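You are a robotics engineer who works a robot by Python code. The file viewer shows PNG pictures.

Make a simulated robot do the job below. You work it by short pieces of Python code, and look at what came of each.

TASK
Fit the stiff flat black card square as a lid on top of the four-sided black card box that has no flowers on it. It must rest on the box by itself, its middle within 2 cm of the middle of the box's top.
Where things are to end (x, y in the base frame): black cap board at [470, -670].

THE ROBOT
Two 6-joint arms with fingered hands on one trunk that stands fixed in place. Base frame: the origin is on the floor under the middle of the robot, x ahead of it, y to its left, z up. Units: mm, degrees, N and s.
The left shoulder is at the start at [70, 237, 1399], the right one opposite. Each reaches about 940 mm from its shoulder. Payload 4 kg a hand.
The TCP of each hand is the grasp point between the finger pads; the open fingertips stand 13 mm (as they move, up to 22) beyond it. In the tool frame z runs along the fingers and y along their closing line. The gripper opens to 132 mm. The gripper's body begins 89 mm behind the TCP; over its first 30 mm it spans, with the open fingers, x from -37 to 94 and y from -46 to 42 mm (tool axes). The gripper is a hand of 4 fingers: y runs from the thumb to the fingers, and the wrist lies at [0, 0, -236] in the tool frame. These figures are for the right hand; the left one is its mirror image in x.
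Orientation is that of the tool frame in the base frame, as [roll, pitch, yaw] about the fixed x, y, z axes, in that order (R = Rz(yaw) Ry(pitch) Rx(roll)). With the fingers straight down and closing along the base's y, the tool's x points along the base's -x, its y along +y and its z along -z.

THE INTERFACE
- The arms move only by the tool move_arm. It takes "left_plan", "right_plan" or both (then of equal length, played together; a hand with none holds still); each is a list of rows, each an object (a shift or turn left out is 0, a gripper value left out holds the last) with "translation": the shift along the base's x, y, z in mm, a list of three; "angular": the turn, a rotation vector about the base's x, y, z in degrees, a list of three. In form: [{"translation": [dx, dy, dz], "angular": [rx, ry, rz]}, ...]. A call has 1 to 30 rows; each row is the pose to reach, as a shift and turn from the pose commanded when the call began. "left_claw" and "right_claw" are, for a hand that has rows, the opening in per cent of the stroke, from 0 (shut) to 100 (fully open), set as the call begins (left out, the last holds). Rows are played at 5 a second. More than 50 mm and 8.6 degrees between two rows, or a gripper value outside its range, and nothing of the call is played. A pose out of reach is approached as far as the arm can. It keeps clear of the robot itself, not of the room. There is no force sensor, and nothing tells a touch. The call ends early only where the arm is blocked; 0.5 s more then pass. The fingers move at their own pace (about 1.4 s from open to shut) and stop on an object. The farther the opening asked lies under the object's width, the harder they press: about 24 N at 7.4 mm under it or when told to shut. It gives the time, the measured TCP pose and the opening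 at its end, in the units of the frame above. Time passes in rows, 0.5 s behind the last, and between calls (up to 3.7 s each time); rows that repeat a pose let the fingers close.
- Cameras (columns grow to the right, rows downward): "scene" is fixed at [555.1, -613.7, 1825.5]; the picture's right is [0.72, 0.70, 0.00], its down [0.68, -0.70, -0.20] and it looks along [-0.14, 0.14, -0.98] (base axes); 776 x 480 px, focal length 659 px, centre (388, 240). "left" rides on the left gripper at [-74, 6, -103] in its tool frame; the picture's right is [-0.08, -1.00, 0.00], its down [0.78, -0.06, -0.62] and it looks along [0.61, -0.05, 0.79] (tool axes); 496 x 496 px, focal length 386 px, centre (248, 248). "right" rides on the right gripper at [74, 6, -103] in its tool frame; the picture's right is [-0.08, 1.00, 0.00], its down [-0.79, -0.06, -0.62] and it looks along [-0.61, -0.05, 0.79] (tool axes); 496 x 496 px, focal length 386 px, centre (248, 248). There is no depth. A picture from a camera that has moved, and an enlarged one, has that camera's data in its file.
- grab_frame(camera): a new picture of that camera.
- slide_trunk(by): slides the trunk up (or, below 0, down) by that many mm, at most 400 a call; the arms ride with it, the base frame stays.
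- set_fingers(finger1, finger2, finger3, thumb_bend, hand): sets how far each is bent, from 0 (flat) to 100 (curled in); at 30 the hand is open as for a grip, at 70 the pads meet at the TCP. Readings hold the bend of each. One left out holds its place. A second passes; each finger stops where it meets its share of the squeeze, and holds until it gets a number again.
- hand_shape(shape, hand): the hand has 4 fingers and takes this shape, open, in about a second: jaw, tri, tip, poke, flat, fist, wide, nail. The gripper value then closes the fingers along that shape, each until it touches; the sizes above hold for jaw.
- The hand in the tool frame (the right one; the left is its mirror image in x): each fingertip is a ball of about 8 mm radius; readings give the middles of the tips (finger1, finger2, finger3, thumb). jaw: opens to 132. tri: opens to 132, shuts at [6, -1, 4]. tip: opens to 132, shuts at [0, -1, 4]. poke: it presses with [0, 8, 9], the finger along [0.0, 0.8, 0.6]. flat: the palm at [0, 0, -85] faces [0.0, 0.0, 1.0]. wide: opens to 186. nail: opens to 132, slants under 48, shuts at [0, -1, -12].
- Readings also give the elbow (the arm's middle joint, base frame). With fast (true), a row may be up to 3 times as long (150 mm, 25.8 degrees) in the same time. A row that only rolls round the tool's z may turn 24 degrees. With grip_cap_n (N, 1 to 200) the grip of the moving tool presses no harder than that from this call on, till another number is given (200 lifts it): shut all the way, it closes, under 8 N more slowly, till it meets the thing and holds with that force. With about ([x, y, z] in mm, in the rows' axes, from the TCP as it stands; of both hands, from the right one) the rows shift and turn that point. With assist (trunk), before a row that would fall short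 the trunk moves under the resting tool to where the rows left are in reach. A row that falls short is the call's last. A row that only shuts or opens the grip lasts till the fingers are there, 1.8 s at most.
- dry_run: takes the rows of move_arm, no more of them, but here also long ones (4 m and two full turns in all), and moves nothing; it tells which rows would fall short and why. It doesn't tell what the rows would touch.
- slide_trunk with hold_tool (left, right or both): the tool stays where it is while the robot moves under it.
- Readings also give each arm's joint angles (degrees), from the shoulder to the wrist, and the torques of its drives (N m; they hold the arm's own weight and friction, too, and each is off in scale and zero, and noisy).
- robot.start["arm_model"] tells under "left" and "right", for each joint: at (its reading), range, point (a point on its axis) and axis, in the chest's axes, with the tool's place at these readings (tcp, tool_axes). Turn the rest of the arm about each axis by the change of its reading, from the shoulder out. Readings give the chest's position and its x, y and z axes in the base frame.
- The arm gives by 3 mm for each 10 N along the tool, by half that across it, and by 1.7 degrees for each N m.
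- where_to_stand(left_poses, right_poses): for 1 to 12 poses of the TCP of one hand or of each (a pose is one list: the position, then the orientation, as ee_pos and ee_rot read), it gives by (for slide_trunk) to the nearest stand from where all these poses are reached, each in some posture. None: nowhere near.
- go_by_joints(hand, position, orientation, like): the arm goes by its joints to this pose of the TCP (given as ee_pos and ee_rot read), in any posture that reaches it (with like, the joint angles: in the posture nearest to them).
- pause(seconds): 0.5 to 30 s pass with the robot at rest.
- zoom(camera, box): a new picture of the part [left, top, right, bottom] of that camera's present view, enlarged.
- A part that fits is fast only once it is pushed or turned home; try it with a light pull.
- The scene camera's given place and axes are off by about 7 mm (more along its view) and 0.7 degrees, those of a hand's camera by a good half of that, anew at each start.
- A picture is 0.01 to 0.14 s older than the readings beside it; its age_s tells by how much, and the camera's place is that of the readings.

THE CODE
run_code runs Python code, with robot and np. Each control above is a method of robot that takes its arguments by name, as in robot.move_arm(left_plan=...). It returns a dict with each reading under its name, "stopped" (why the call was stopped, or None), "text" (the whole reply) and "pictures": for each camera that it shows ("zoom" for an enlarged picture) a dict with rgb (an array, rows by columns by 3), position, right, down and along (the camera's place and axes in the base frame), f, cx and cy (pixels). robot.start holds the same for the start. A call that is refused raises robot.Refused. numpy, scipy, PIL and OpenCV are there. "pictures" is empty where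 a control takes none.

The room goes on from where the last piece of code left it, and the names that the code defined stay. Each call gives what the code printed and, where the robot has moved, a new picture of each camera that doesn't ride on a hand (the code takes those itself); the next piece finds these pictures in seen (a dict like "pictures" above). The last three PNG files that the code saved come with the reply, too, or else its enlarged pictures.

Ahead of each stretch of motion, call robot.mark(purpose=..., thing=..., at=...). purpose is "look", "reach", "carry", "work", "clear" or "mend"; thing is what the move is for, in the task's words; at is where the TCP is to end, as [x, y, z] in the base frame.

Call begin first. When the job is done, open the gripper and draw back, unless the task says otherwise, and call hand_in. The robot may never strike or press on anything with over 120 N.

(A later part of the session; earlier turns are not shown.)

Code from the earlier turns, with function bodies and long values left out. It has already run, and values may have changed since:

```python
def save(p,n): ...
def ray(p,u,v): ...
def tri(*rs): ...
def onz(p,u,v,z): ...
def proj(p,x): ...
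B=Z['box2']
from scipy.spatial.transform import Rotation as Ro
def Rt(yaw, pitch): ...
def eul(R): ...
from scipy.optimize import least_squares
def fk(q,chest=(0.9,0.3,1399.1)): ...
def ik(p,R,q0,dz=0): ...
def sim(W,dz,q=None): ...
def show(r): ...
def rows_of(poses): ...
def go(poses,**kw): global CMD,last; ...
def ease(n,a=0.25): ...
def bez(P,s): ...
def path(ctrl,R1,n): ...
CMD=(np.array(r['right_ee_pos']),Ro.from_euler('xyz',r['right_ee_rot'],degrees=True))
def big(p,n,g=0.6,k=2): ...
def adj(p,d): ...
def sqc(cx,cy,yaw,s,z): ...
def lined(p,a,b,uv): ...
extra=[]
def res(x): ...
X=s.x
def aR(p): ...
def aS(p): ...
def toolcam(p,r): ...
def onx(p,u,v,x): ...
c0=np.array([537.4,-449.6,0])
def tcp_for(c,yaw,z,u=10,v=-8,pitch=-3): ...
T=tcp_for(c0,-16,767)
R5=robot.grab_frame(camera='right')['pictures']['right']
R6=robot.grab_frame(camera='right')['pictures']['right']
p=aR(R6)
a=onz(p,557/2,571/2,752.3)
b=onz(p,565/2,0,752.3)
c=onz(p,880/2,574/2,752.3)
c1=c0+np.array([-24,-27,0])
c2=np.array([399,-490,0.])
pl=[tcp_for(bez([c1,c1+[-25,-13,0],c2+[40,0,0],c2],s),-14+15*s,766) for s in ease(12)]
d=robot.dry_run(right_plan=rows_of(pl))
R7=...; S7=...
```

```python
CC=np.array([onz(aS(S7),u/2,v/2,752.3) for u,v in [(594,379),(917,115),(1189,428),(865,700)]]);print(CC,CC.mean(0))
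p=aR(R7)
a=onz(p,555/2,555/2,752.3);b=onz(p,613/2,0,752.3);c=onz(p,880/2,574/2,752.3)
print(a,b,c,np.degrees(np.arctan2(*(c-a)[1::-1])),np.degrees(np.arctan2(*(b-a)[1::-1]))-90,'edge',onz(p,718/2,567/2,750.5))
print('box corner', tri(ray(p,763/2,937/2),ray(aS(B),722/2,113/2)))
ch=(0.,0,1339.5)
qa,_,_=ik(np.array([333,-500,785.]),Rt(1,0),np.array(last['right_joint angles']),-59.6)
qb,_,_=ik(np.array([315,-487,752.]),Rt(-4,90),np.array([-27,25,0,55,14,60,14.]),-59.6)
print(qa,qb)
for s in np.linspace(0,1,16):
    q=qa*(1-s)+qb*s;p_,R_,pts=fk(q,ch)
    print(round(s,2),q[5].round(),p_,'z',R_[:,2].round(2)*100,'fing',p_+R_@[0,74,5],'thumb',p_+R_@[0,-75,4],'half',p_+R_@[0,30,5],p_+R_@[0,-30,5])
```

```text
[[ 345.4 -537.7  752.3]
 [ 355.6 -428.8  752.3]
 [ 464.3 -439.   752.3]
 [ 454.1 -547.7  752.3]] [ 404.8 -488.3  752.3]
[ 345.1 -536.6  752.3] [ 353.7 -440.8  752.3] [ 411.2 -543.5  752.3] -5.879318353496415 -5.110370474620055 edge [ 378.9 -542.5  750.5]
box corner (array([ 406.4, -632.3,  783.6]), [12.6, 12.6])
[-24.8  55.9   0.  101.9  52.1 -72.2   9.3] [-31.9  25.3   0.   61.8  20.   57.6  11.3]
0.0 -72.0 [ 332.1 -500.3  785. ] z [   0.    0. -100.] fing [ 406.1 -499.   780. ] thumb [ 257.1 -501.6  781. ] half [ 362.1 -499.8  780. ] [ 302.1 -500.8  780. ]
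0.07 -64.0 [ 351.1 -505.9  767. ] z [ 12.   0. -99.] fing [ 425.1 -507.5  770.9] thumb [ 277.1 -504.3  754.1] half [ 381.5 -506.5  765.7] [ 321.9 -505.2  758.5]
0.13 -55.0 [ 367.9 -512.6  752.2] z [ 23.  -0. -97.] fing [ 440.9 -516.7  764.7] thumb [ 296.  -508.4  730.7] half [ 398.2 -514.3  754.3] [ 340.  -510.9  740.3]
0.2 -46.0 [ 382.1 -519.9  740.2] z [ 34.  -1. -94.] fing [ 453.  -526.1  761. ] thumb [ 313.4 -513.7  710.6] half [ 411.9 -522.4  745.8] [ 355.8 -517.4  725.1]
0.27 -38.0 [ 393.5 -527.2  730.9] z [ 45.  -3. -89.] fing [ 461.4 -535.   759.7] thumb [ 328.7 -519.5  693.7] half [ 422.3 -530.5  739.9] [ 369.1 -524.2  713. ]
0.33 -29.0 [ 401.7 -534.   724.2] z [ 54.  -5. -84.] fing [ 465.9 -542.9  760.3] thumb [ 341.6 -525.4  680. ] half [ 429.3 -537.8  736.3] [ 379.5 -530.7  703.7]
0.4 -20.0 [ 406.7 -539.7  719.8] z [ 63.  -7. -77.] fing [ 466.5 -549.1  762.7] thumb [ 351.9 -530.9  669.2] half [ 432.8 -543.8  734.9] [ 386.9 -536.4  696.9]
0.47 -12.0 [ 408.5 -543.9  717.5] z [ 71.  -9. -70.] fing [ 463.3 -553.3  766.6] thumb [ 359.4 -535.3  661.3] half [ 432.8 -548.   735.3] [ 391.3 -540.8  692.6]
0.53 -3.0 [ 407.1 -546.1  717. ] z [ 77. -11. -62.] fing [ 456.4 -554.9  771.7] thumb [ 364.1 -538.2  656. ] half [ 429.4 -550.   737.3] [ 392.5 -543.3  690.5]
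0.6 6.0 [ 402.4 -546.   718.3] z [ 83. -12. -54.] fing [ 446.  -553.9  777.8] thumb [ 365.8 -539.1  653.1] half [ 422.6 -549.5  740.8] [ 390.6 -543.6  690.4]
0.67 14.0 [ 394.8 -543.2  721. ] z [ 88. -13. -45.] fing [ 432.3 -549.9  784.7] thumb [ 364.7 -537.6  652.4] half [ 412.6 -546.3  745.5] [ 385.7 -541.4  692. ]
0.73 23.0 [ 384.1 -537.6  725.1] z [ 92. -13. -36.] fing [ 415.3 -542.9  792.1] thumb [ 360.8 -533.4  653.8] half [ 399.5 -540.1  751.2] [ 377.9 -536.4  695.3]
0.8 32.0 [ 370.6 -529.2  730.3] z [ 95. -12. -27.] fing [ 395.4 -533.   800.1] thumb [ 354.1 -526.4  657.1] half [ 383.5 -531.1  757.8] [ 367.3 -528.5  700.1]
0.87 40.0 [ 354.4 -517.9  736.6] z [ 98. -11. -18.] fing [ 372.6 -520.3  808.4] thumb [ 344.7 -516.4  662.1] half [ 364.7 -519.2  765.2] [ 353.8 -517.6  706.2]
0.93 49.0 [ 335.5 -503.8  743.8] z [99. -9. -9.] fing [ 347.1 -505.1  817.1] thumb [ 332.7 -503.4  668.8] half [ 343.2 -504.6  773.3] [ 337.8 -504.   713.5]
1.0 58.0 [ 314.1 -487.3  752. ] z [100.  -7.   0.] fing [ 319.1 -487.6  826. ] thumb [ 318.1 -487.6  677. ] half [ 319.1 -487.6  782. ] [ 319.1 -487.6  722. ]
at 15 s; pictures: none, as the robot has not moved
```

```python
def solve3(p,qw,q0):
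    def f(x):
        q=np.array([x[0],x[1],0,x[2],*qw]);return fk(q,(0.9,0.3,1339.5))[0]-p
    s=least_squares(f,np.array(q0)[[0,1,3]]);x=s.x
    return np.array([x[0],x[1],0,x[2],*qw])
qa,_,_=ik(CMD[0],CMD[1],np.array(last['right_joint angles']),-59.6)
Ppre=np.array([322,-480,753.]);Rg=Rt(-5.4,90)
qb,_,_=ik(Ppre,Rg,np.array([-27,25,0,55,14,60,14.]),-59.6)
print(qa,qb)
n=20;pl=[];q=qa
ss=ease(n,0.2)
for k,s in enumerate(ss):
    t=(k+1)/n
    p_=bez([CMD[0],CMD[0]+[0,0,50],[325,-490,790],[305,-480,753],Ppre],t)
    q=solve3(p_,qa[4:]*(1-s)+qb[4:]*s,q);_,R_,pts=fk(q,(0.9,0.3,1339.5))
    R=Ro.from_matrix(R_) if k<n-1 else Rg
    dang=np.degrees((R*(pl[-1][1] if pl else CMD[1]).inv()).magnitude())
    pl.append((p_,R))
    print(k,q,round(dang,1),p_,'z',R_[:,2]*100,'f',p_+R_@[0,74,5],'f/2',p_+R_@[0,25,5],'t/2',p_+R_@[0,-26,5])
u=Rg.apply([0,0,1.]);Pg=np.array([350.2,-483,753])+u*(8.5-4.5)-np.array([1,-1,0])
pl+=[(Ppre+(Pg-Ppre)*s,Rg) for s in (0.3,0.6,0.85,1)]
print(Pg)
d=robot.dry_run(right_plan=rows_of(pl)); print(d['text'])
```

```text
[-19.5  49.3   0.   97.2  47.9 -78.3   4.6] [-31.9  24.3   0.   63.8  21.5  55.7   9. ]
0 [-21.2  51.1   0.   99.8  47.7 -77.3   4.6] 2.9 [ 335.4 -499.   774.9] z [ -3.4  -2.2 -99.9] f [ 409.  -494.6  767.3] f/2 [ 360.2 -497.6  769. ] t/2 [ 309.3 -500.6  770.8]
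1 [-24.   53.4   0.  102.7  47.  -74.1   4.7] 4.1 [ 334.9 -498.6  781.7] z [  0.6  -4.5 -99.9] f [ 408.5 -490.3  776.7] f/2 [ 359.8 -495.9  776.7] t/2 [ 309.1 -501.8  776.7]
2 [-27.9  56.3   0.  105.7  46.  -68.9   4.9] 5.2 [ 334.2 -498.   786.6] z [  6.3  -6.5 -99.6] f [ 407.1 -484.7  785.4] f/2 [ 359.  -493.7  782.9] t/2 [ 309.  -503.1  780.3]
3 [-32.8  59.9   0.  108.3  44.6 -61.5   5.1] 6.2 [ 333.1 -497.2  789.8] z [ 13.5  -7.6 -98.8] f [ 404.7 -478.   793.1] f/2 [ 357.7 -490.9  787.6] t/2 [ 308.9 -504.5  782. ]
4 [-38.   63.8   0.  110.   42.9 -53.2   5.4] 6.4 [ 331.8 -496.2  791.5] z [ 20.7  -7.  -97.6] f [ 401.1 -470.7  799.2] f/2 [ 355.9 -487.8  790.9] t/2 [ 308.9 -505.6  782.2]
5 [-42.8  67.6   0.  110.7  41.3 -44.8   5.7] 5.9 [ 330.3 -495.1  791.8] z [ 26.9  -5.  -96.2] f [ 396.6 -463.8  803.5] f/2 [ 353.6 -484.7  792.6] t/2 [ 308.9 -506.4  781.2]
6 [-47.3  71.1   0.  110.5  39.6 -36.4   6. ] 5.5 [ 328.7 -493.9  791. ] z [ 32.2  -1.6 -94.6] f [ 391.5 -457.6  806.5] f/2 [ 351.  -481.7  793.1] t/2 [ 308.8 -506.7  779.2]
7 [-51.2  73.8   0.  109.5  38.  -28.    6.3] 5.2 [ 326.9 -492.5  789.2] z [ 37.1   2.8 -92.8] f [ 386.1 -452.4  808.8] f/2 [ 348.1 -478.9  792.8] t/2 [ 308.6 -506.5  776.1]
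8 [-54.2  75.    0.  107.8  36.3 -19.6   6.5] 4.8 [ 325.  -491.1  786.7] z [ 42.3   8.1 -90.3] f [ 381.  -449.1  811.1] f/2 [ 345.3 -476.7  791.9] t/2 [ 308.2 -505.4  772. ]
9 [-55.9  73.5   0.  105.5  34.7 -11.3   6.8] 5.5 [ 323.1 -489.7  783.4] z [ 49.1  13.4 -86.1] f [ 376.7 -448.9  814.5] f/2 [ 342.8 -475.5  791.1] t/2 [ 307.6 -503.2  766.7]
10 [-55.8  68.3   0.  102.5  33.   -2.9   7.1] 8.1 [ 321.3 -488.3  779.8] z [ 58.5  17.2 -79.2] f [ 373.1 -453.   819.4] f/2 [ 340.7 -475.8  790.5] t/2 [ 307.  -499.5  760.5]
11 [-54.2  60.5   0.   98.9  31.4   5.5   7.4] 10.4 [ 319.6 -486.9  775.8] z [ 69.7  17.9 -69.4] f [ 368.6 -460.2  824.7] f/2 [ 338.5 -477.3  790. ] t/2 [ 307.1 -495.   753.9]
12 [-51.6  52.1   0.   94.7  29.7  13.9   7.6] 10.9 [ 318.1 -485.5  771.7] z [ 80.2  15.3 -57.8] f [ 362.1 -468.1  828.8] f/2 [ 335.6 -479.1  789.1] t/2 [ 308.1 -490.6  747.8]
13 [-48.5  44.2   0.   89.8  28.1  22.2   7.9] 10.3 [ 316.9 -484.2  767.7] z [ 88.5  10.3 -45.4] f [ 354.1 -474.6  831.1] f/2 [ 332.4 -480.6  787.6] t/2 [ 309.9 -486.9  742.3]
14 [-45.1  37.6   0.   84.4  26.4  30.6   8.2] 9.1 [ 316.1 -483.1  763.8] z [ 94.2   4.6 -33.3] f [ 345.3 -479.   831.9] f/2 [ 329.1 -481.5  785.7] t/2 [ 312.3 -484.2  737.6]
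15 [-41.3  32.2   0.   78.4  24.8  39.    8.5] 7.9 [ 315.9 -482.1  760.3] z [ 97.6  -0.8 -21.6] f [ 336.8 -481.2  831.5] f/2 [ 326.2 -481.8  783.6] t/2 [ 315.1 -482.4  733.9]
16 [-37.7  28.4   0.   72.6  23.4  46.3   8.7] 6.1 [ 316.2 -481.2  757.3] z [ 99.2  -4.9 -12. ] f [ 330.  -481.5  830.2] f/2 [ 324.2 -481.5  781.6] t/2 [ 318.  -481.4  730.9]
17 [-34.9  26.1   0.   68.   22.3  51.5   8.9] 4.0 [ 317.2 -480.6  755. ] z [99.6 -7.4 -5.4] f [ 326.2 -481.1  828.6] f/2 [ 323.6 -481.   779.7] t/2 [ 320.8 -480.9  728.8]
18 [-32.9  24.8   0.   65.   21.7  54.7   9. ] 2.4 [ 319.1 -480.1  753.5] z [99.6 -8.8 -1.5] f [ 325.3 -480.6  827.4] f/2 [ 324.5 -480.6  778.5] t/2 [ 323.7 -480.6  727.5]
19 [-31.9  24.3   0.   63.8  21.5  55.7   9. ] 1.0 [ 322. -480.  753.] z [99.6 -9.4  0. ] f [ 327.  -480.5  827. ] f/2 [ 327.  -480.5  778. ] t/2 [ 327.  -480.5  727. ]
[ 353.2 -482.4  753. ]
every row is in reach
right fingertips at the last pose, as now bent (base frame): [[360.0, -461.0, 828.0], [358.0, -484.0, 827.0], [356.0, -507.0, 828.0], [356.0, -484.0, 677.0]]
at 15 s; pictures: scene
```

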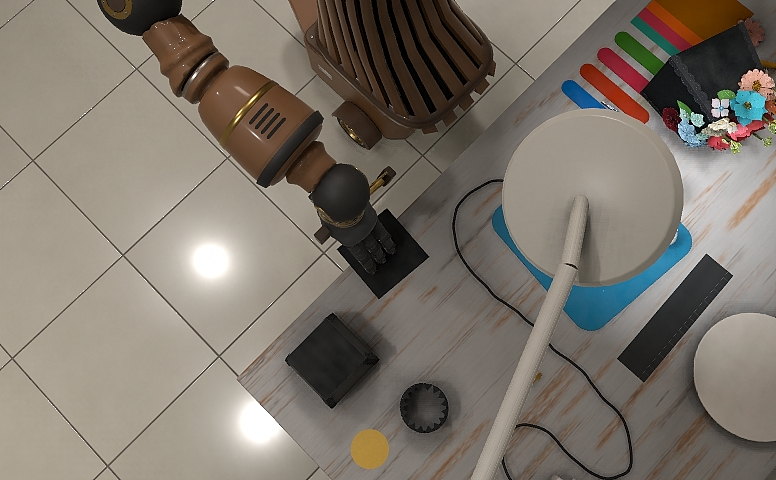

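```python
N=200;ss=ease(N,0.2);q=qa;dense=[(CMD[0],CMD[1])]
for k,s in enumerate(ss):
    p_=bez([CMD[0],CMD[0]+[0,0,50],[325,-490,790],[305,-480,753],Ppre],(k+1)/N)
    q=solve3(p_,qa[4:]*(1-s)+qb[4:]*s,q);_,R_,pts=fk(q,(0.9,0.3,1339.5))
    dense.append((p_,Ro.from_matrix(R_)))
dense[-1]=(Ppre,Rg)
w=np.array([0]+[max(np.degrees((b[1]*a[1].inv()).magnitude()),0.5) for a,b in zip(dense[:-1],dense[1:])]).cumsum()
n=21;ii=[int(np.argmin(abs(w-w[-1]*(k+1)/n))) for k in range(n)]
pl=[dense[i] for i in ii]
print([round(np.degrees((b[1]*a[1].inv()).magnitude()),1) for a,b in zip([CMD]+pl[:-1],pl)])
d=robot.dry_run(right_plan=rows_of(pl)); print(d['text'])
if 'every row is in reach' in d['text']:
    robot.mark(purpose='reach',thing='flat black card square',at=[354,-483,752])
    r=go(pl)
    R8=robot.grab_frame(camera='right')['pictures']['right'];big(R8,'r8.png')
```

```text
[np.float64(4.0), np.float64(5.4), np.float64(6.3), np.float64(6.4), np.float64(6.1), np.float64(6.8), np.float64(6.2), np.float64(5.8), np.float64(6.6), np.float64(6.0), np.float64(6.1), np.float64(6.5), np.float64(6.6), np.float64(6.4), np.float64(6.0), np.float64(6.5), np.float64(6.7), np.float64(5.9), np.float64(6.3), np.float64(3.6), np.float64(1.5)]
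every row is in reach
right fingertips at the last pose, as now bent (base frame): [[329.0, -458.0, 828.0], [327.0, -481.0, 827.0], [325.0, -504.0, 828.0], [325.0, -481.0, 677.0]]
{'stopped': None, 'time_s': 19.8, 'left_ee_pos': [698.8, 237.3, 955.8], 'right_ee_pos': [321.9, -481.1, 753.0], 'right_ee_rot': [90.0, 0.1, 84.6], 'right_finger_gap': 131.7, 'right_shape': 'jaw', 'right_bend': [30.0, 30.0, 30.0, 30.0], 'right_fingertips': [[23.0, 74.4, 4.7], [-0.5, 73.3, 5.7], [-23.1, 74.5, 5.4], [0.3, -75.6, 2.6]], 'right_joint angles': [-31.7, 24.3, 0.0, 63.5, 21.4, 55.9, 9.0], 'right_joint torques': [-3.75, 8.86, 0.25, 1.67, -0.2, 0.79, 0.03], 'right_elbow': [-77.7, -382.6, 1044.0], 'chest position': [-0.2, -0.4, 1339.3]}
at 20 s; pictures: scene, r8.png
```

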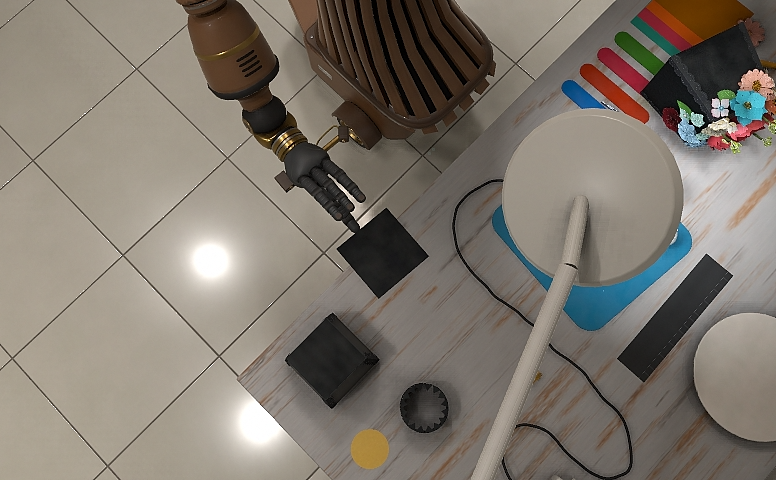

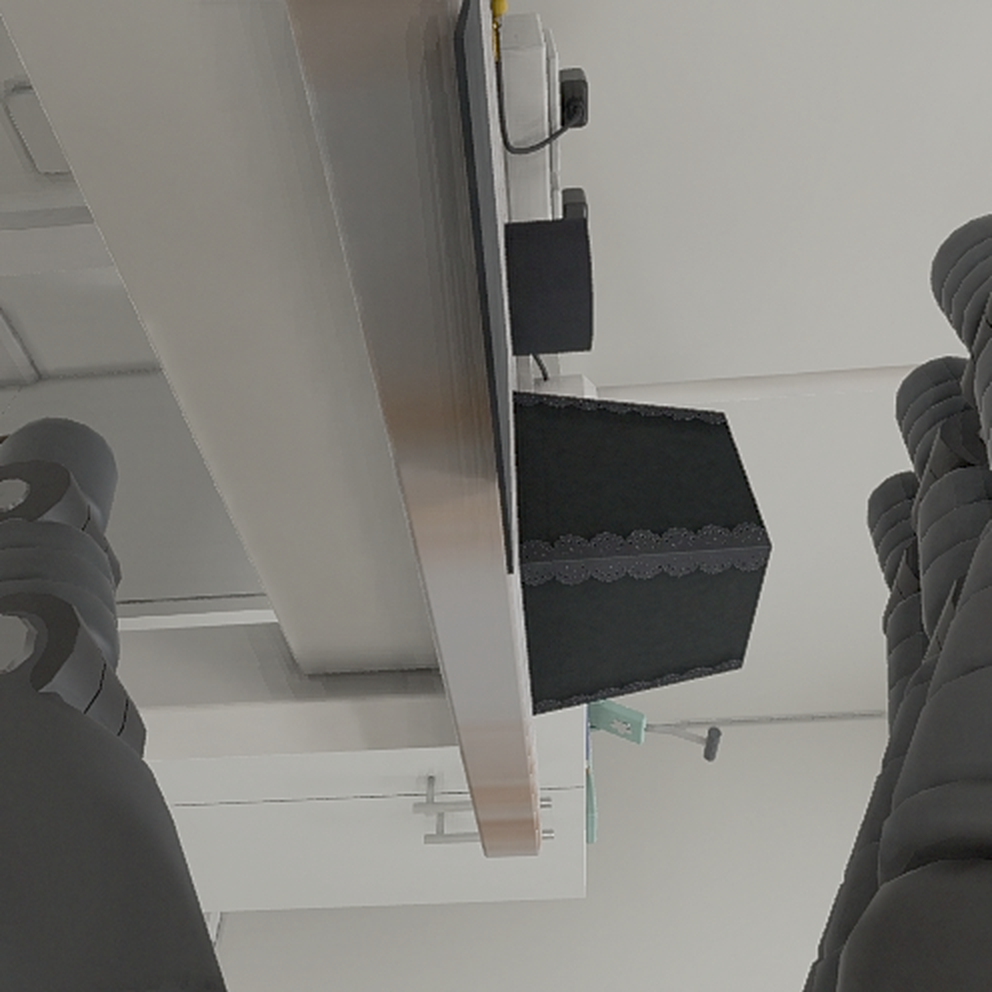

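```python
r=robot.zoom(camera='right',box=[230,170,410,370]);ZB=r['pictures']['zoom'];big(ZB,'zb.png',0.5)
r=robot.zoom(camera='right',box=[200,0,290,90]);ZC=r['pictures']['zoom'];big(ZC,'zc.png',0.6)
r=robot.zoom(camera='scene',box=[280,190,450,340]);S8=r['pictures']['zoom'];big(S8,'s.png',0.6)
def e1(x,ds,dr,C,Bb,Bt):
    p=adj(R8,dr);o=[]
    for i,uv in [(2,(724,412)),(1,(771,546)),(0,(741,668))]: o+=list((proj(p,Bt[i])-np.array(uv)/2)/1)
    for i,uv in [(2,(514,392)),(1,(522,563)),(0,(534,714))]: o+=list((proj(p,Bb[i])-np.array(uv)/2)/1)
    return o
extra[:]=[e1]
s=least_squares(res,X);X=s.x;print(X,s.cost);print(np.sqrt(np.diag(np.linalg.inv(s.jac.T@s.jac))));print(s.fun[-12:])
for us,ur in [((594,379),(513,573)),((917,115),(464,35))]:
    print(tri(ray(aS(S8),us[0]/2,us[1]/2),ray(aR(R8),ur[0]/2,ur[1]/2)))
```

```text
[  -1.4    3.4   -2.3    0.2   -0.6   -0.4   -1.3    2.5    1.1   -0.3
   -0.     0.2  537.2 -449.8  -16.3  109.1  753.9  468.9 -669.7    0.1
  107.6   83.3  848.9] 7.323321094231696
[2.7 2.7 5.1 0.1 0.1 0.2 1.  0.8 1.6 0.1 0.2 0.2 0.6 0.5 0.2 0.6 0.5 0.6
 0.8 0.2 0.6 0.5 1. ]
[-0.2  0.7  0.3 -0.3 -0.  -0.6 -0.2 -0.5 -0.2  0.1 -0.   0.3]
(array([ 344.4, -537.9,  751.6]), [0.5, 0.5])
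(array([ 355. , -428.7,  751.5]), [0.1, 0.1])
at 20 s; pictures: zb.png, zc.png, s.png
```

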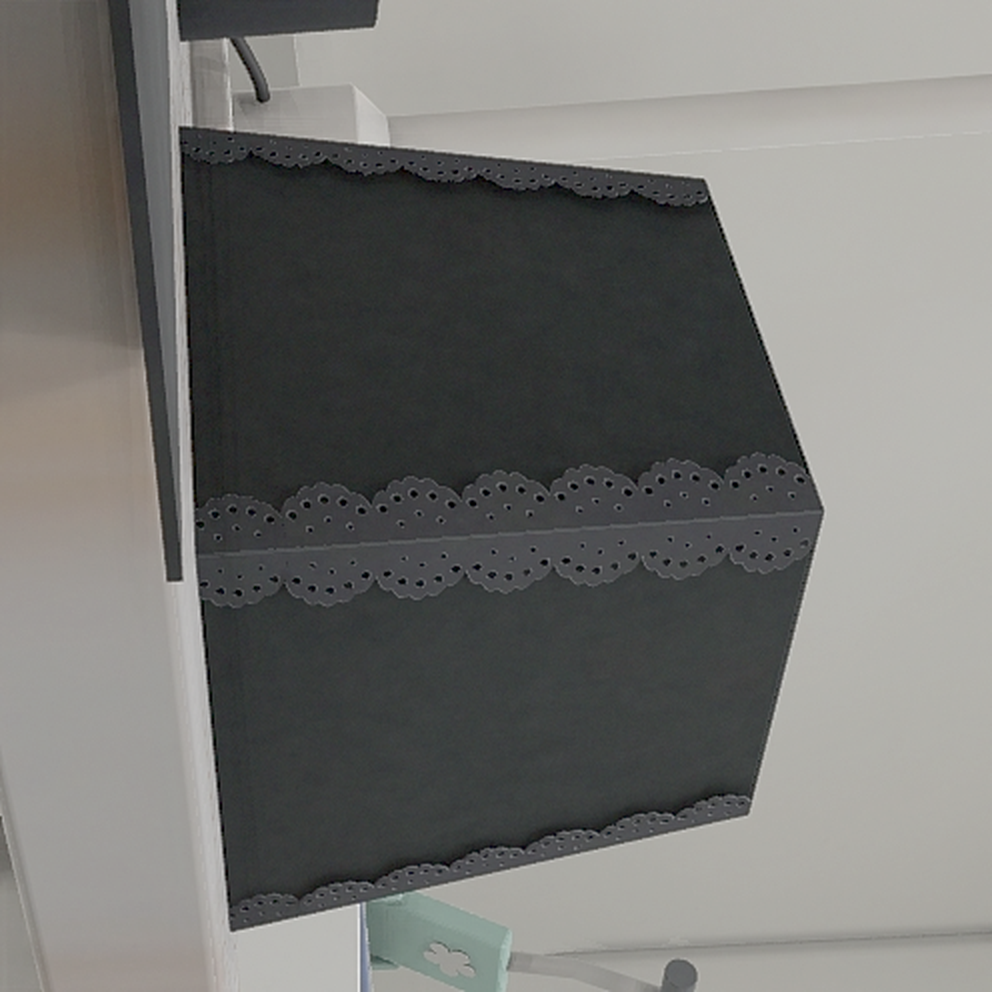

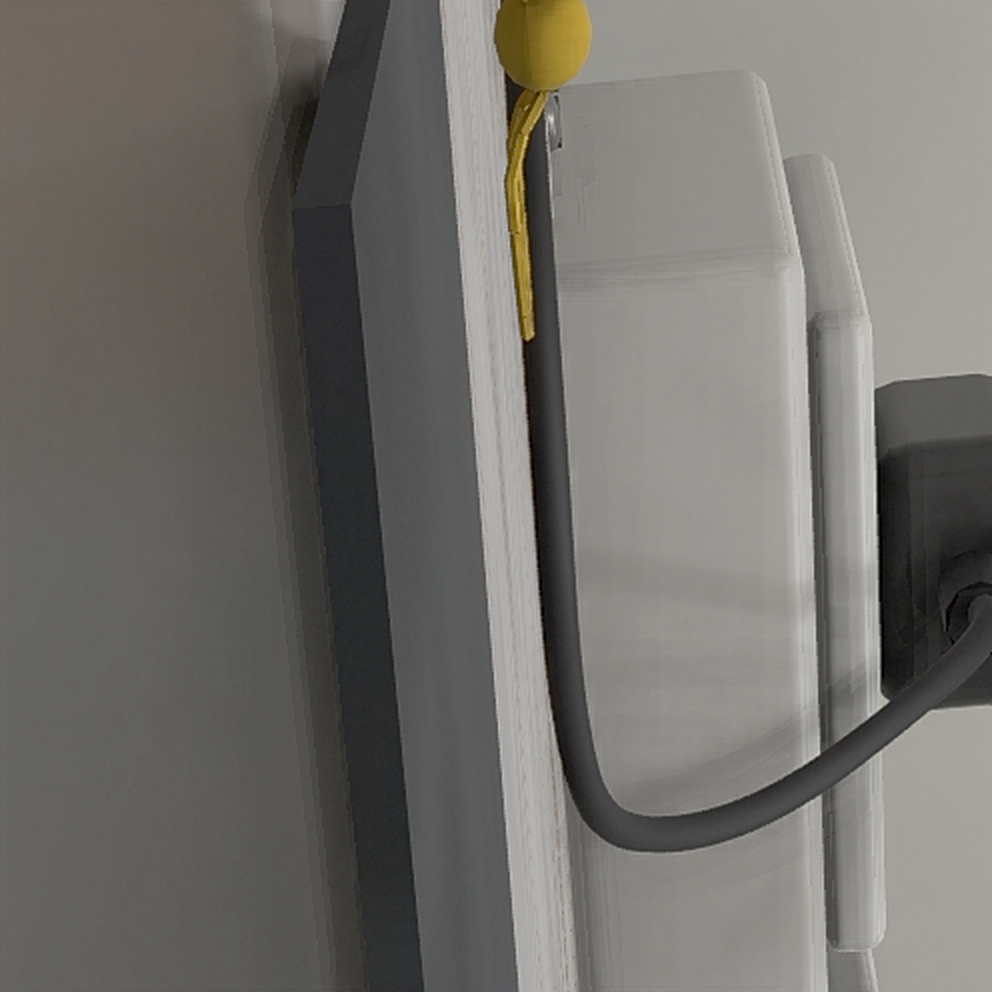

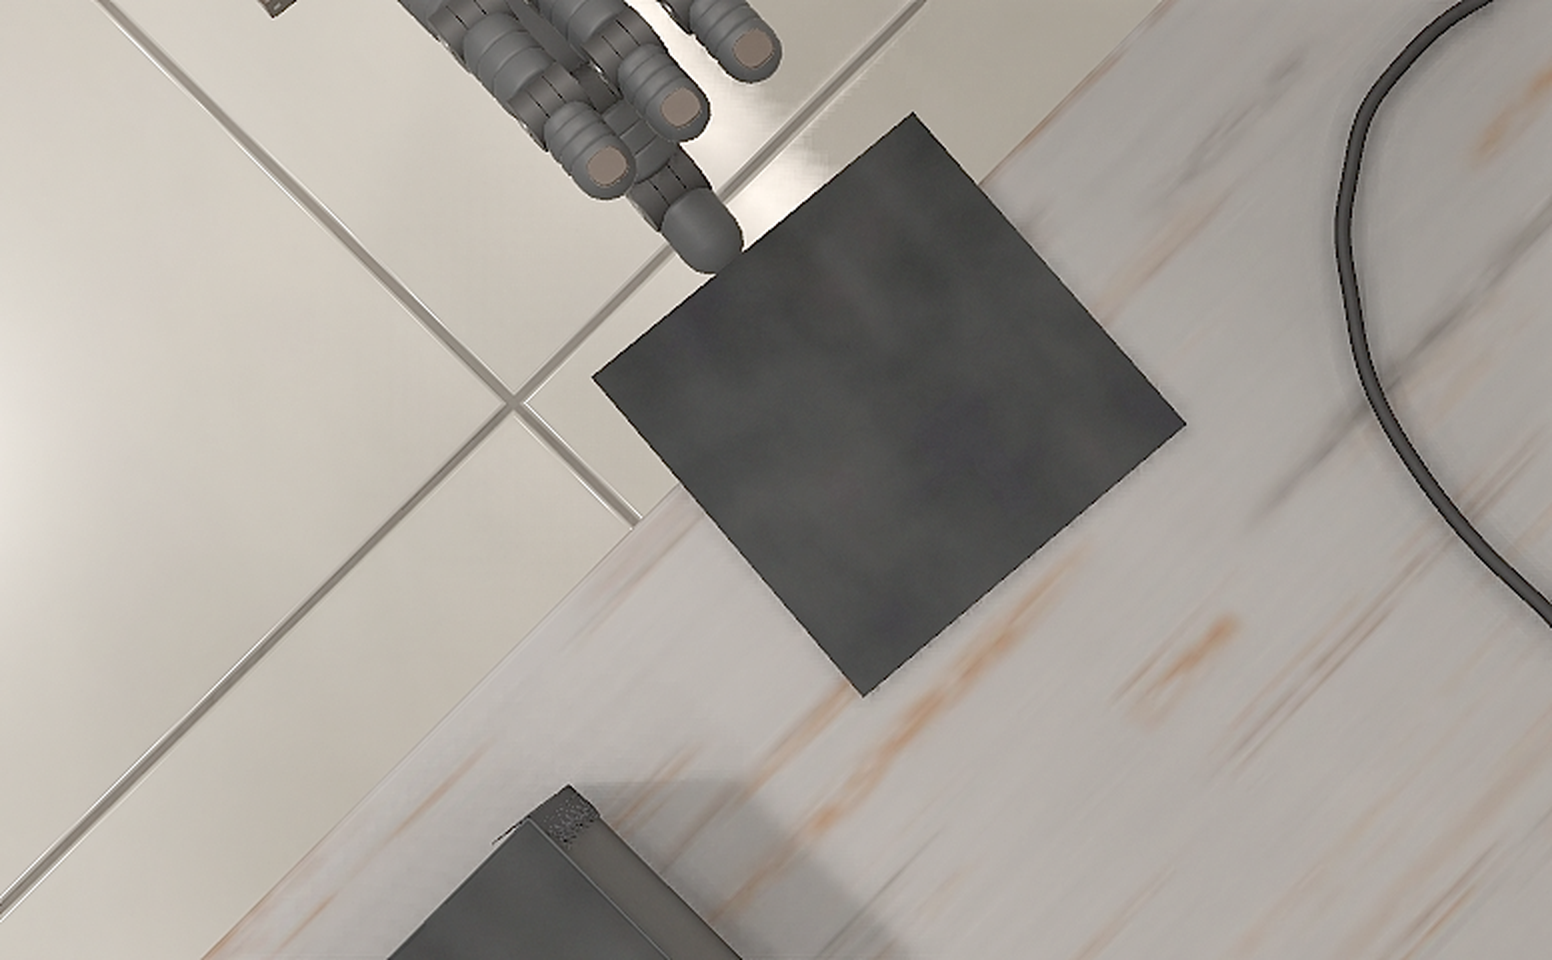

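```python
Pg=np.array([353.7,-482.4,751.5])
r=go(path([Pg],Rg,6),right_claw=15)
R9=robot.grab_frame(camera='right')['pictures']['right'];big(R9,'r9.png')
r=robot.zoom(camera='scene',box=[310,175,440,305]);S9=r['pictures']['zoom'];big(S9,'s.png',0.6)
```

```text
{'stopped': None, 'time_s': 21.5, 'left_ee_pos': [697.3, 235.6, 958.0], 'right_ee_pos': [351.2, -485.5, 751.2], 'right_ee_rot': [90.0, 0.1, 84.5], 'right_finger_gap': 43.9, 'right_shape': 'jaw', 'right_bend': [61.0, 60.0, 61.0, 53.0], 'right_fingertips': [[22.4, 22.0, 5.4], [-0.5, 23.2, 5.9], [-23.3, 23.1, 5.1], [-0.4, -38.8, 4.0]], 'right_joint angles': [-27.9, 24.3, 0.0, 62.0, 20.1, 53.4, 9.8], 'right_joint torques': [-1.02, 9.07, 0.36, 2.33, -0.29, 0.79, -0.01], 'right_elbow': [-57.8, -385.1, 1034.7], 'chest position': [-1.1, -0.4, 1338.8]}
at 22 s; pictures: scene, r9.png, s.png
```

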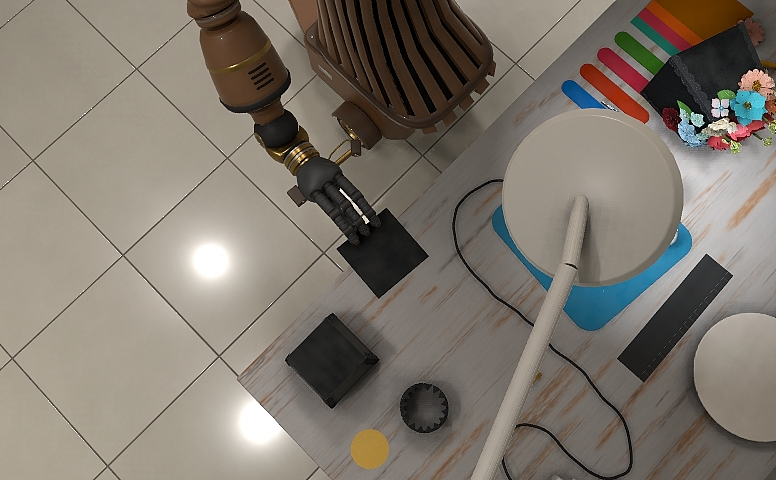

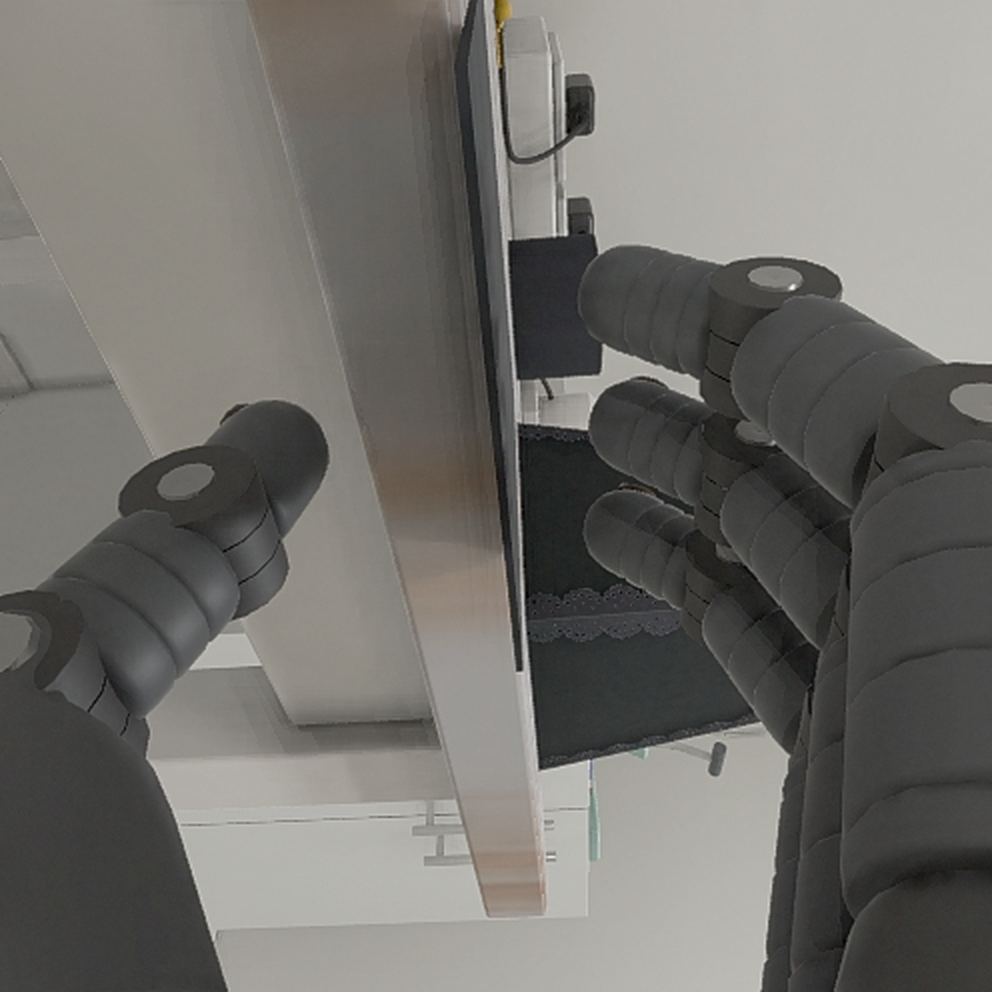

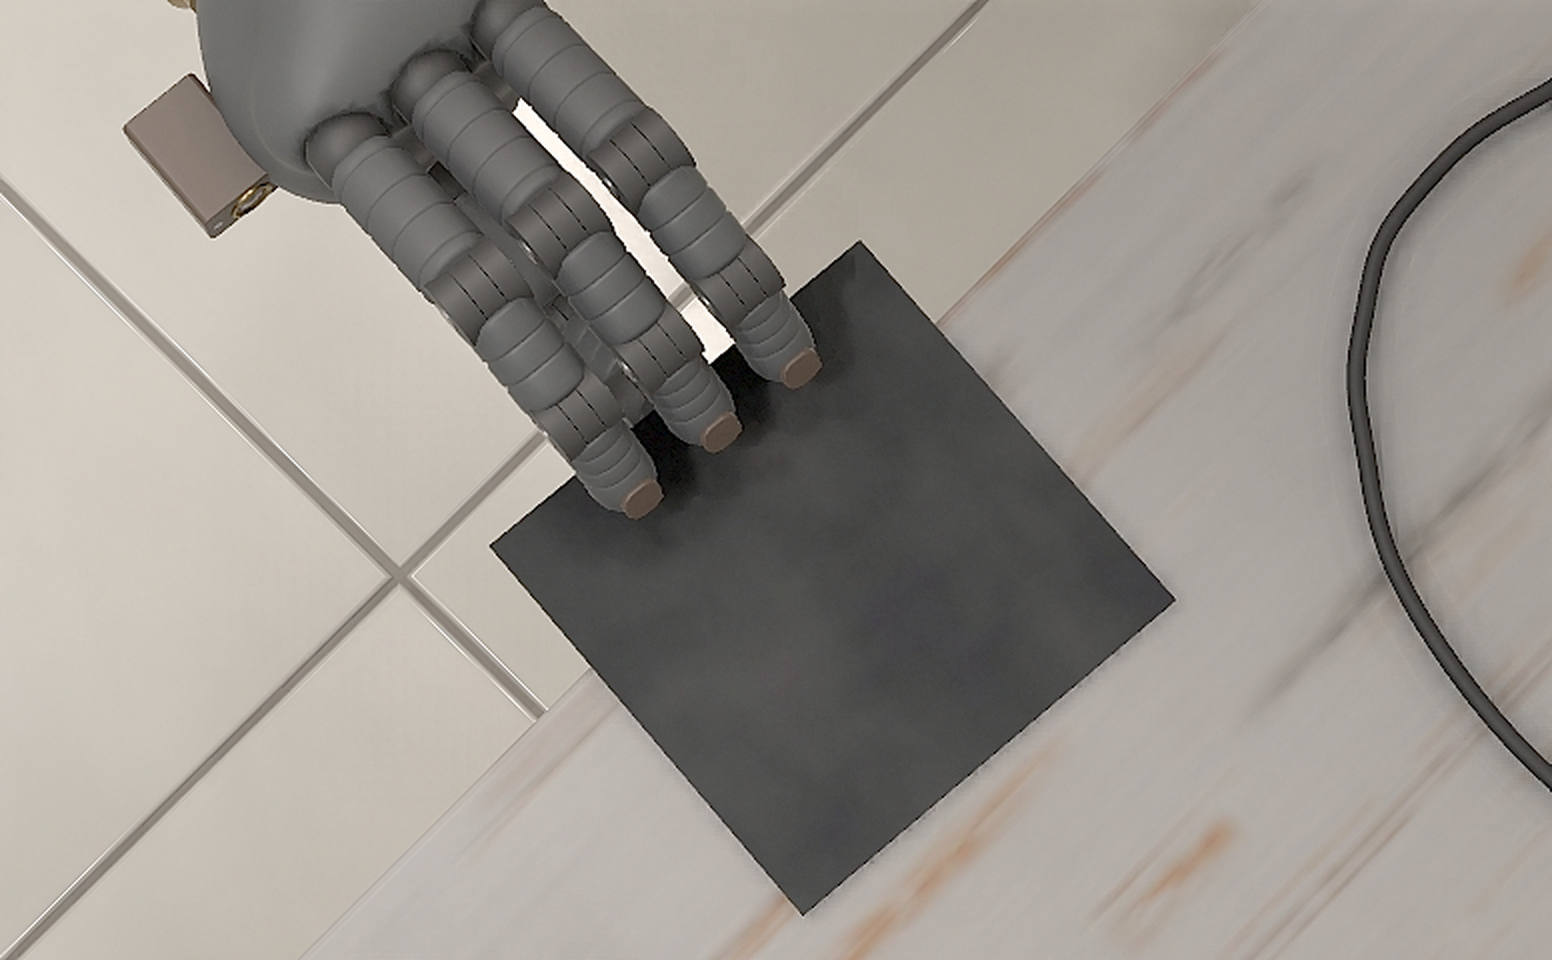

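```python
r=robot.grab_frame(camera='right');print(r['text']);R10=r['pictures']['right'];big(R10,'r10.png')
print(last['text'])
print({a:b for a,b in R10.items() if a!='rgb'},{a:b for a,b in R9.items() if a!='rgb'})
```

```text
taken
time_s: 21.5
left_ee_pos: [697.3, 235.6, 958.0]
left_ee_rot: [-180.0, -0.1, 179.9]
left_finger_gap: 131.7
left_shape: jaw
left_bend: [30.0, 30.0, 30.0, 30.0]
left_fingertips: [[-23.3, 73.4, 5.6], [-0.4, 74.2, 4.7], [22.5, 73.3, 5.2], [0.2, -75.7, 3.7]]
left_joint angles: [49.2, 0.1, 0.0, 56.7, 0.1, -106.0, 90.0]
left_joint torques: [24.47, -0.15, -2.09, 11.61, 0.03, 0.11, 0.22]
left_elbow: [363.9, 235.6, 1130.1]
right_ee_pos: [351.2, -485.5, 751.2]
right_ee_rot: [90.0, 0.1, 84.5]
right_finger_gap: 43.9
right_shape: jaw
right_bend: [61.0, 60.0, 61.0, 53.0]
right_fingertips: [[22.4, 22.0, 5.4], [-0.5, 23.2, 5.9], [-23.3, 23.1, 5.1], [-0.4, -38.8, 4.0]]
right_joint angles: [-27.9, 24.3, 0.0, 62.0, 20.1, 53.4, 9.8]
right_joint torques: [-1.02, 9.07, 0.36, 2.33, -0.29, 0.79, -0.01]
right_elbow: [-57.8, -385.1, 1034.7]
right joints allow a turn about the tool's z of: [160.0, -180.0]
trunk travel left (down, up): [-822.0, 118.0]
chest position: [-1.1, -0.4, 1338.8]
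chest axes: [[1.0, -0.002, 0.0008], [0.002, 1.0, 0.0002], [-0.0008, -0.0002, 1.0]]
{'position': array([ 259.3, -399.2,  757.2]), 'right': array([-0. , -0.1,  1. ]), 'down': array([-0.7, -0.7, -0.1]), 'along': array([ 0.7, -0.7, -0. ]), 'f': 385.7, 'cx': 248.0, 'cy': 248.0, 'age_s': 0.054} {'position': array([ 256.3, -401.1,  757. ]), 'right': array([-0. , -0.1,  1. ]), 'down': array([-0.7, -0.7, -0.1]), 'along': array([ 0.7, -0.7, -0. ]), 'f': 385.7, 'cx': 248.0, 'cy': 248.0, 'age_s': 0.022}
at 22 s; pictures: r10.png
```

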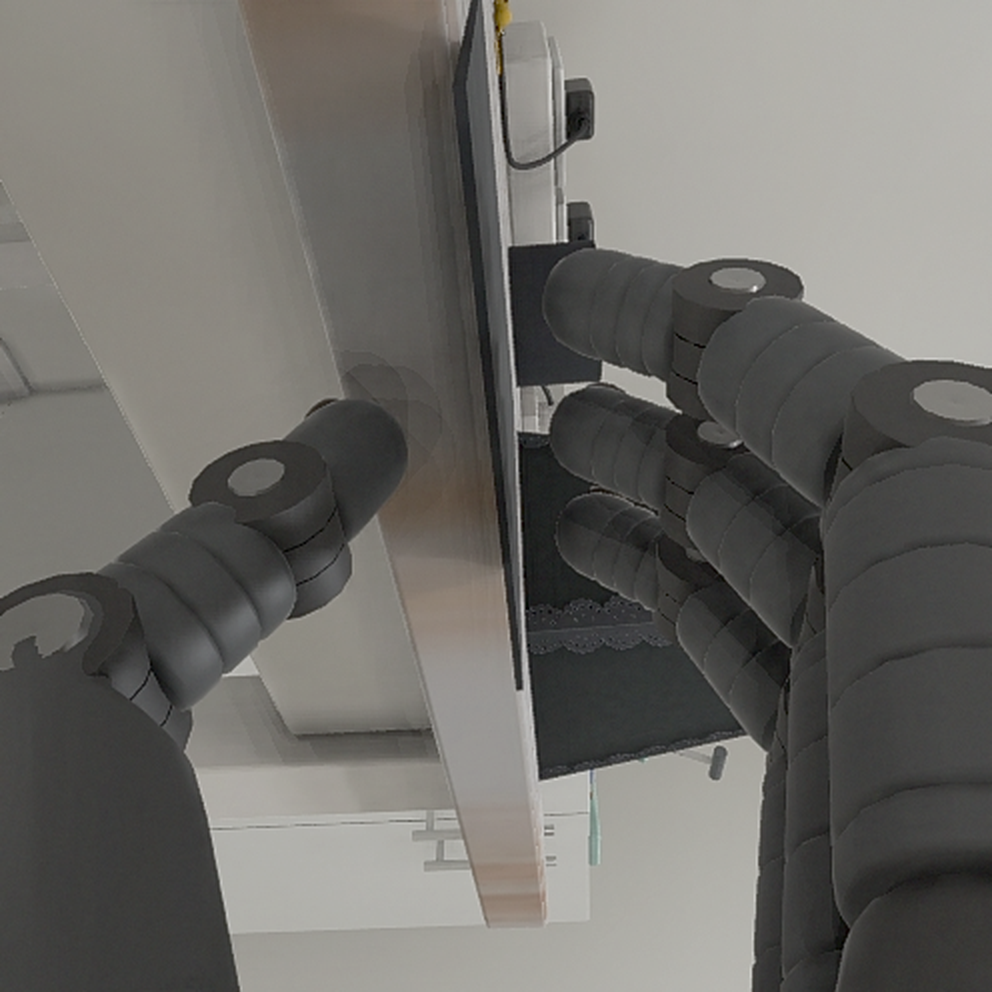

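```python
r=go([CMD,CMD],right_claw=0,grip_cap_n=15)
R11=robot.grab_frame(camera='right')['pictures']['right'];big(R11,'r11.png')
r=robot.zoom(camera='scene',box=[310,175,440,305]);S11=r['pictures']['zoom'];big(S11,'s.png',0.6)
```

```text
{'stopped': None, 'time_s': 23.8, 'left_ee_pos': [699.8, 235.9, 955.1], 'right_ee_pos': [354.0, -484.1, 752.3], 'right_ee_rot': [89.9, 0.1, 84.5], 'right_finger_gap': 0.0, 'right_shape': 'jaw', 'right_bend': [71.0, 71.0, 71.0, 69.0], 'right_fingertips': [[23.2, 4.0, 4.9], [0.5, 3.7, 3.9], [-22.5, 4.8, 5.9], [-0.6, -10.1, 3.2]], 'right_joint angles': [-28.0, 24.3, 0.0, 62.3, 20.5, 53.4, 9.6], 'right_joint torques': [-2.71, 8.06, 0.34, 0.38, -0.24, 0.43, -0.03], 'right_elbow': [-56.4, -381.6, 1038.3], 'chest position': [0.3, -0.8, 1340.2]}
at 24 s; pictures: scene, r11.png, s.png
```

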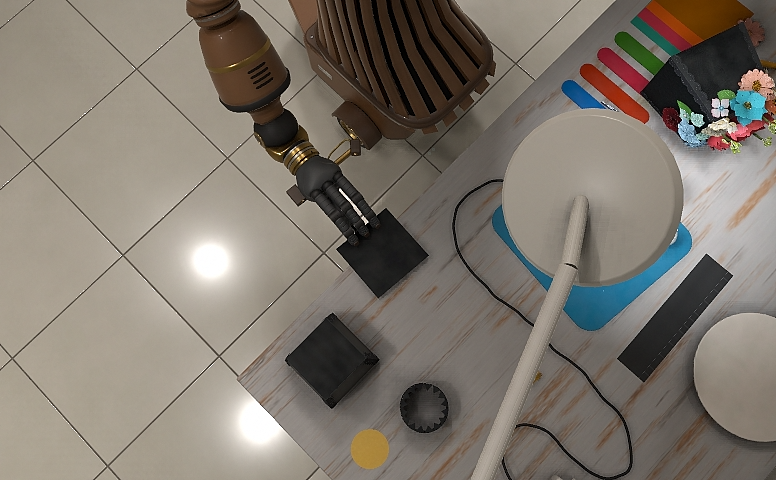

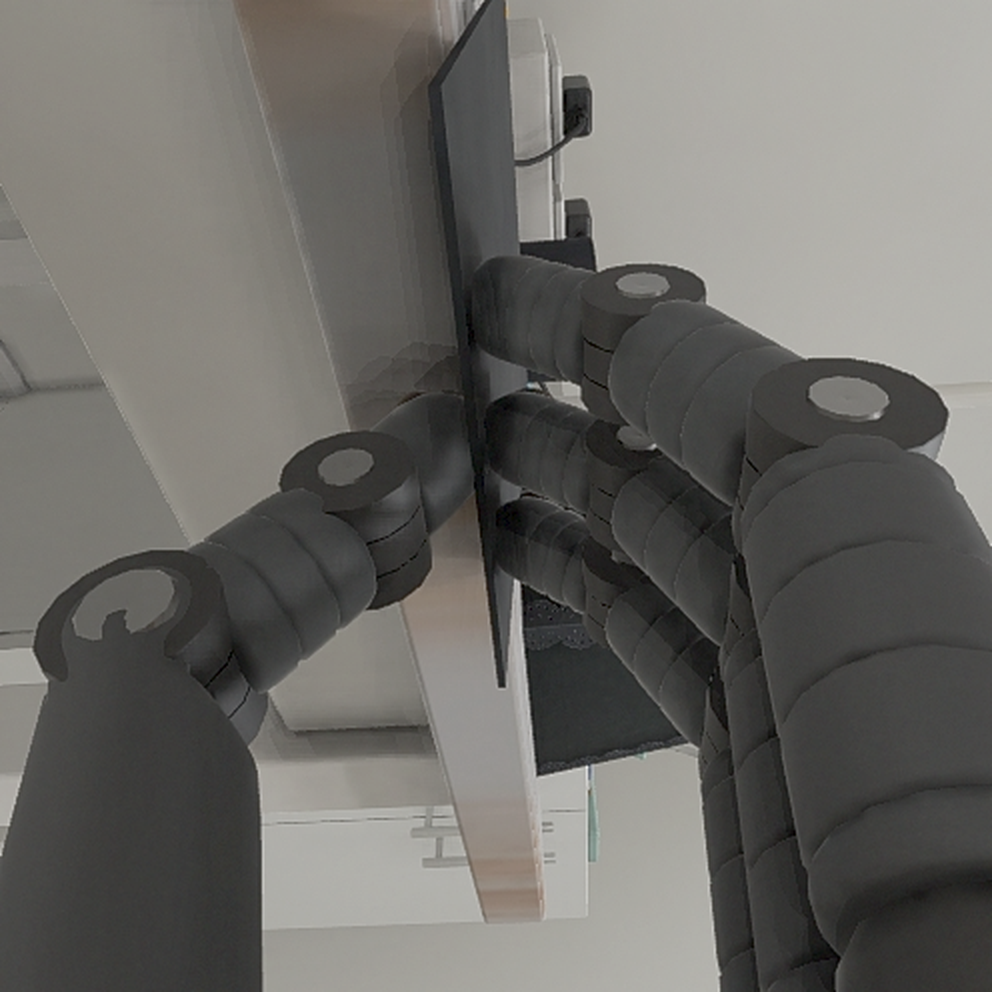

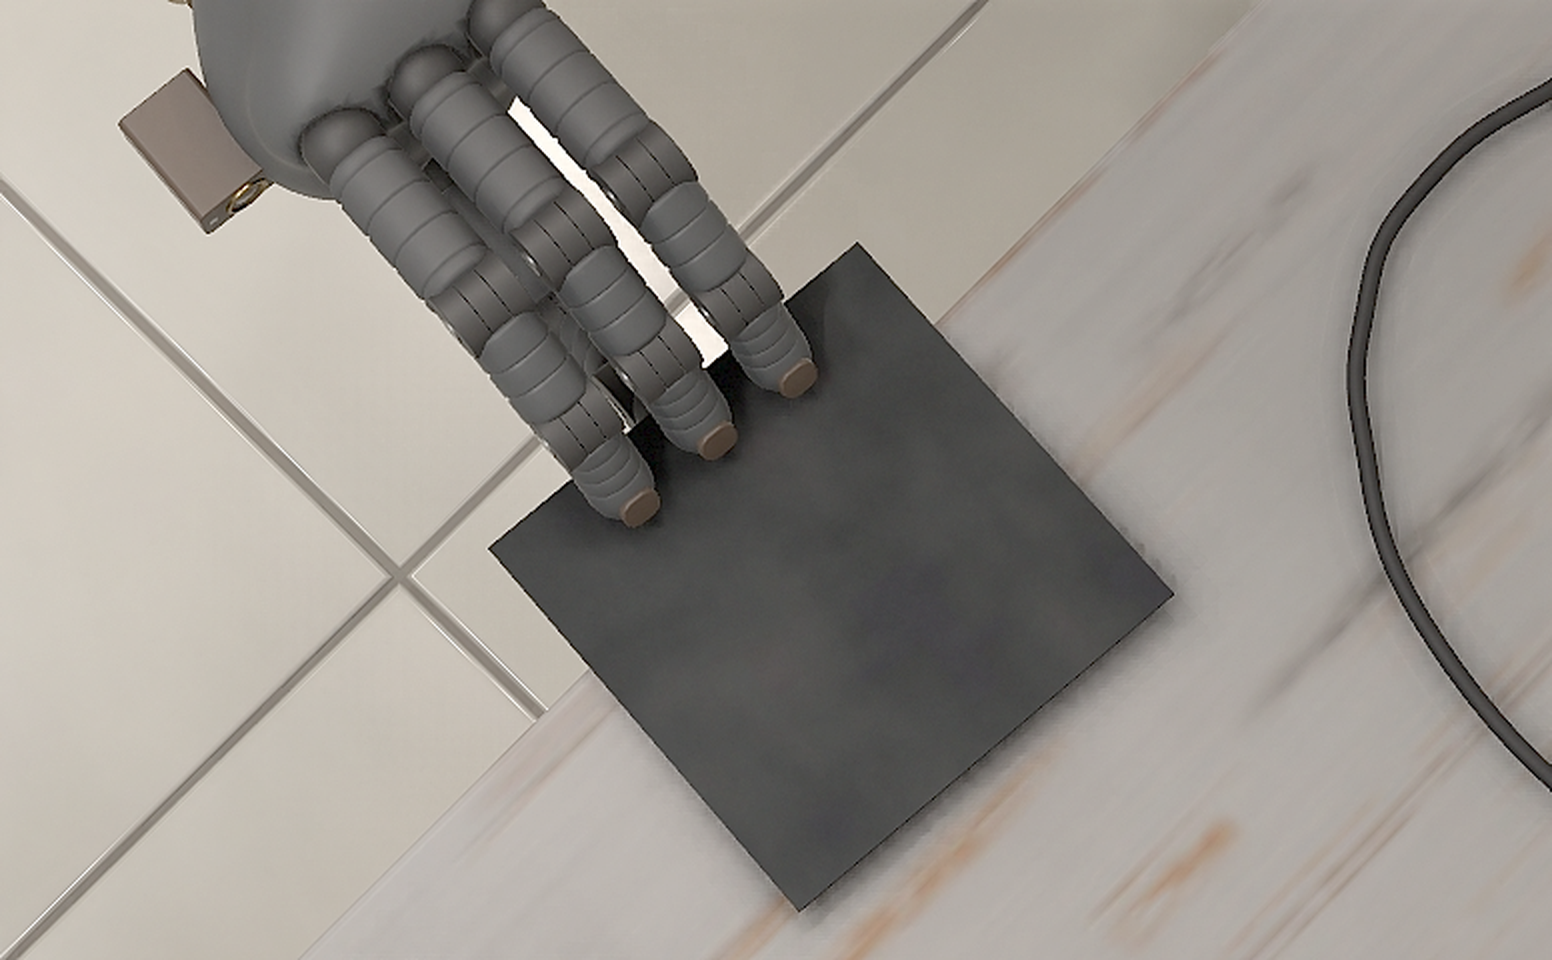

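```python
robot.mark(purpose='carry',thing='flat black card square',at=[412,-670,852])
pl=path([CMD[0]+[0,0,60],[358,-495,860],[372,-535,878]],Rt(-3,90),10)
d=robot.dry_run(right_plan=rows_of(pl)); print(d['text'])
if 'every row is in reach' in d['text']:
    r=go(pl)
    R12=robot.grab_frame(camera='right')['pictures']['right'];big(R12,'r12.png')
    r=robot.zoom(camera='scene',box=[250,200,450,420]);S12=r['pictures']['zoom'];big(S12,'s.png',0.6)
```

```text
every row is in reach
right fingertips at the last pose, as now bent (base frame): [[378.0, -513.0, 882.0], [377.0, -536.0, 882.0], [376.0, -559.0, 882.0], [375.0, -536.0, 868.0]]
{'stopped': None, 'time_s': 26.3, 'left_ee_pos': [698.3, 237.8, 956.6], 'right_ee_pos': [373.3, -537.0, 877.2], 'right_ee_rot': [89.5, 0.0, 86.8], 'right_finger_gap': 0.0, 'right_shape': 'jaw', 'right_bend': [71.0, 71.0, 72.0, 69.0], 'right_fingertips': [[23.2, 4.0, 4.9], [0.5, 3.7, 3.9], [-22.5, 4.8, 5.9], [-0.6, -10.1, 3.2]], 'right_joint angles': [-44.3, 45.2, 0.0, 87.5, 47.8, 46.5, -0.6], 'right_joint torques': [-1.78, 10.02, 0.23, 1.19, -0.32, 1.04, -0.04], 'right_elbow': [-86.3, -487.9, 1137.6], 'chest position': [0.4, -0.8, 1340.1]}
at 26 s; pictures: scene, r12.png, s.png
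```

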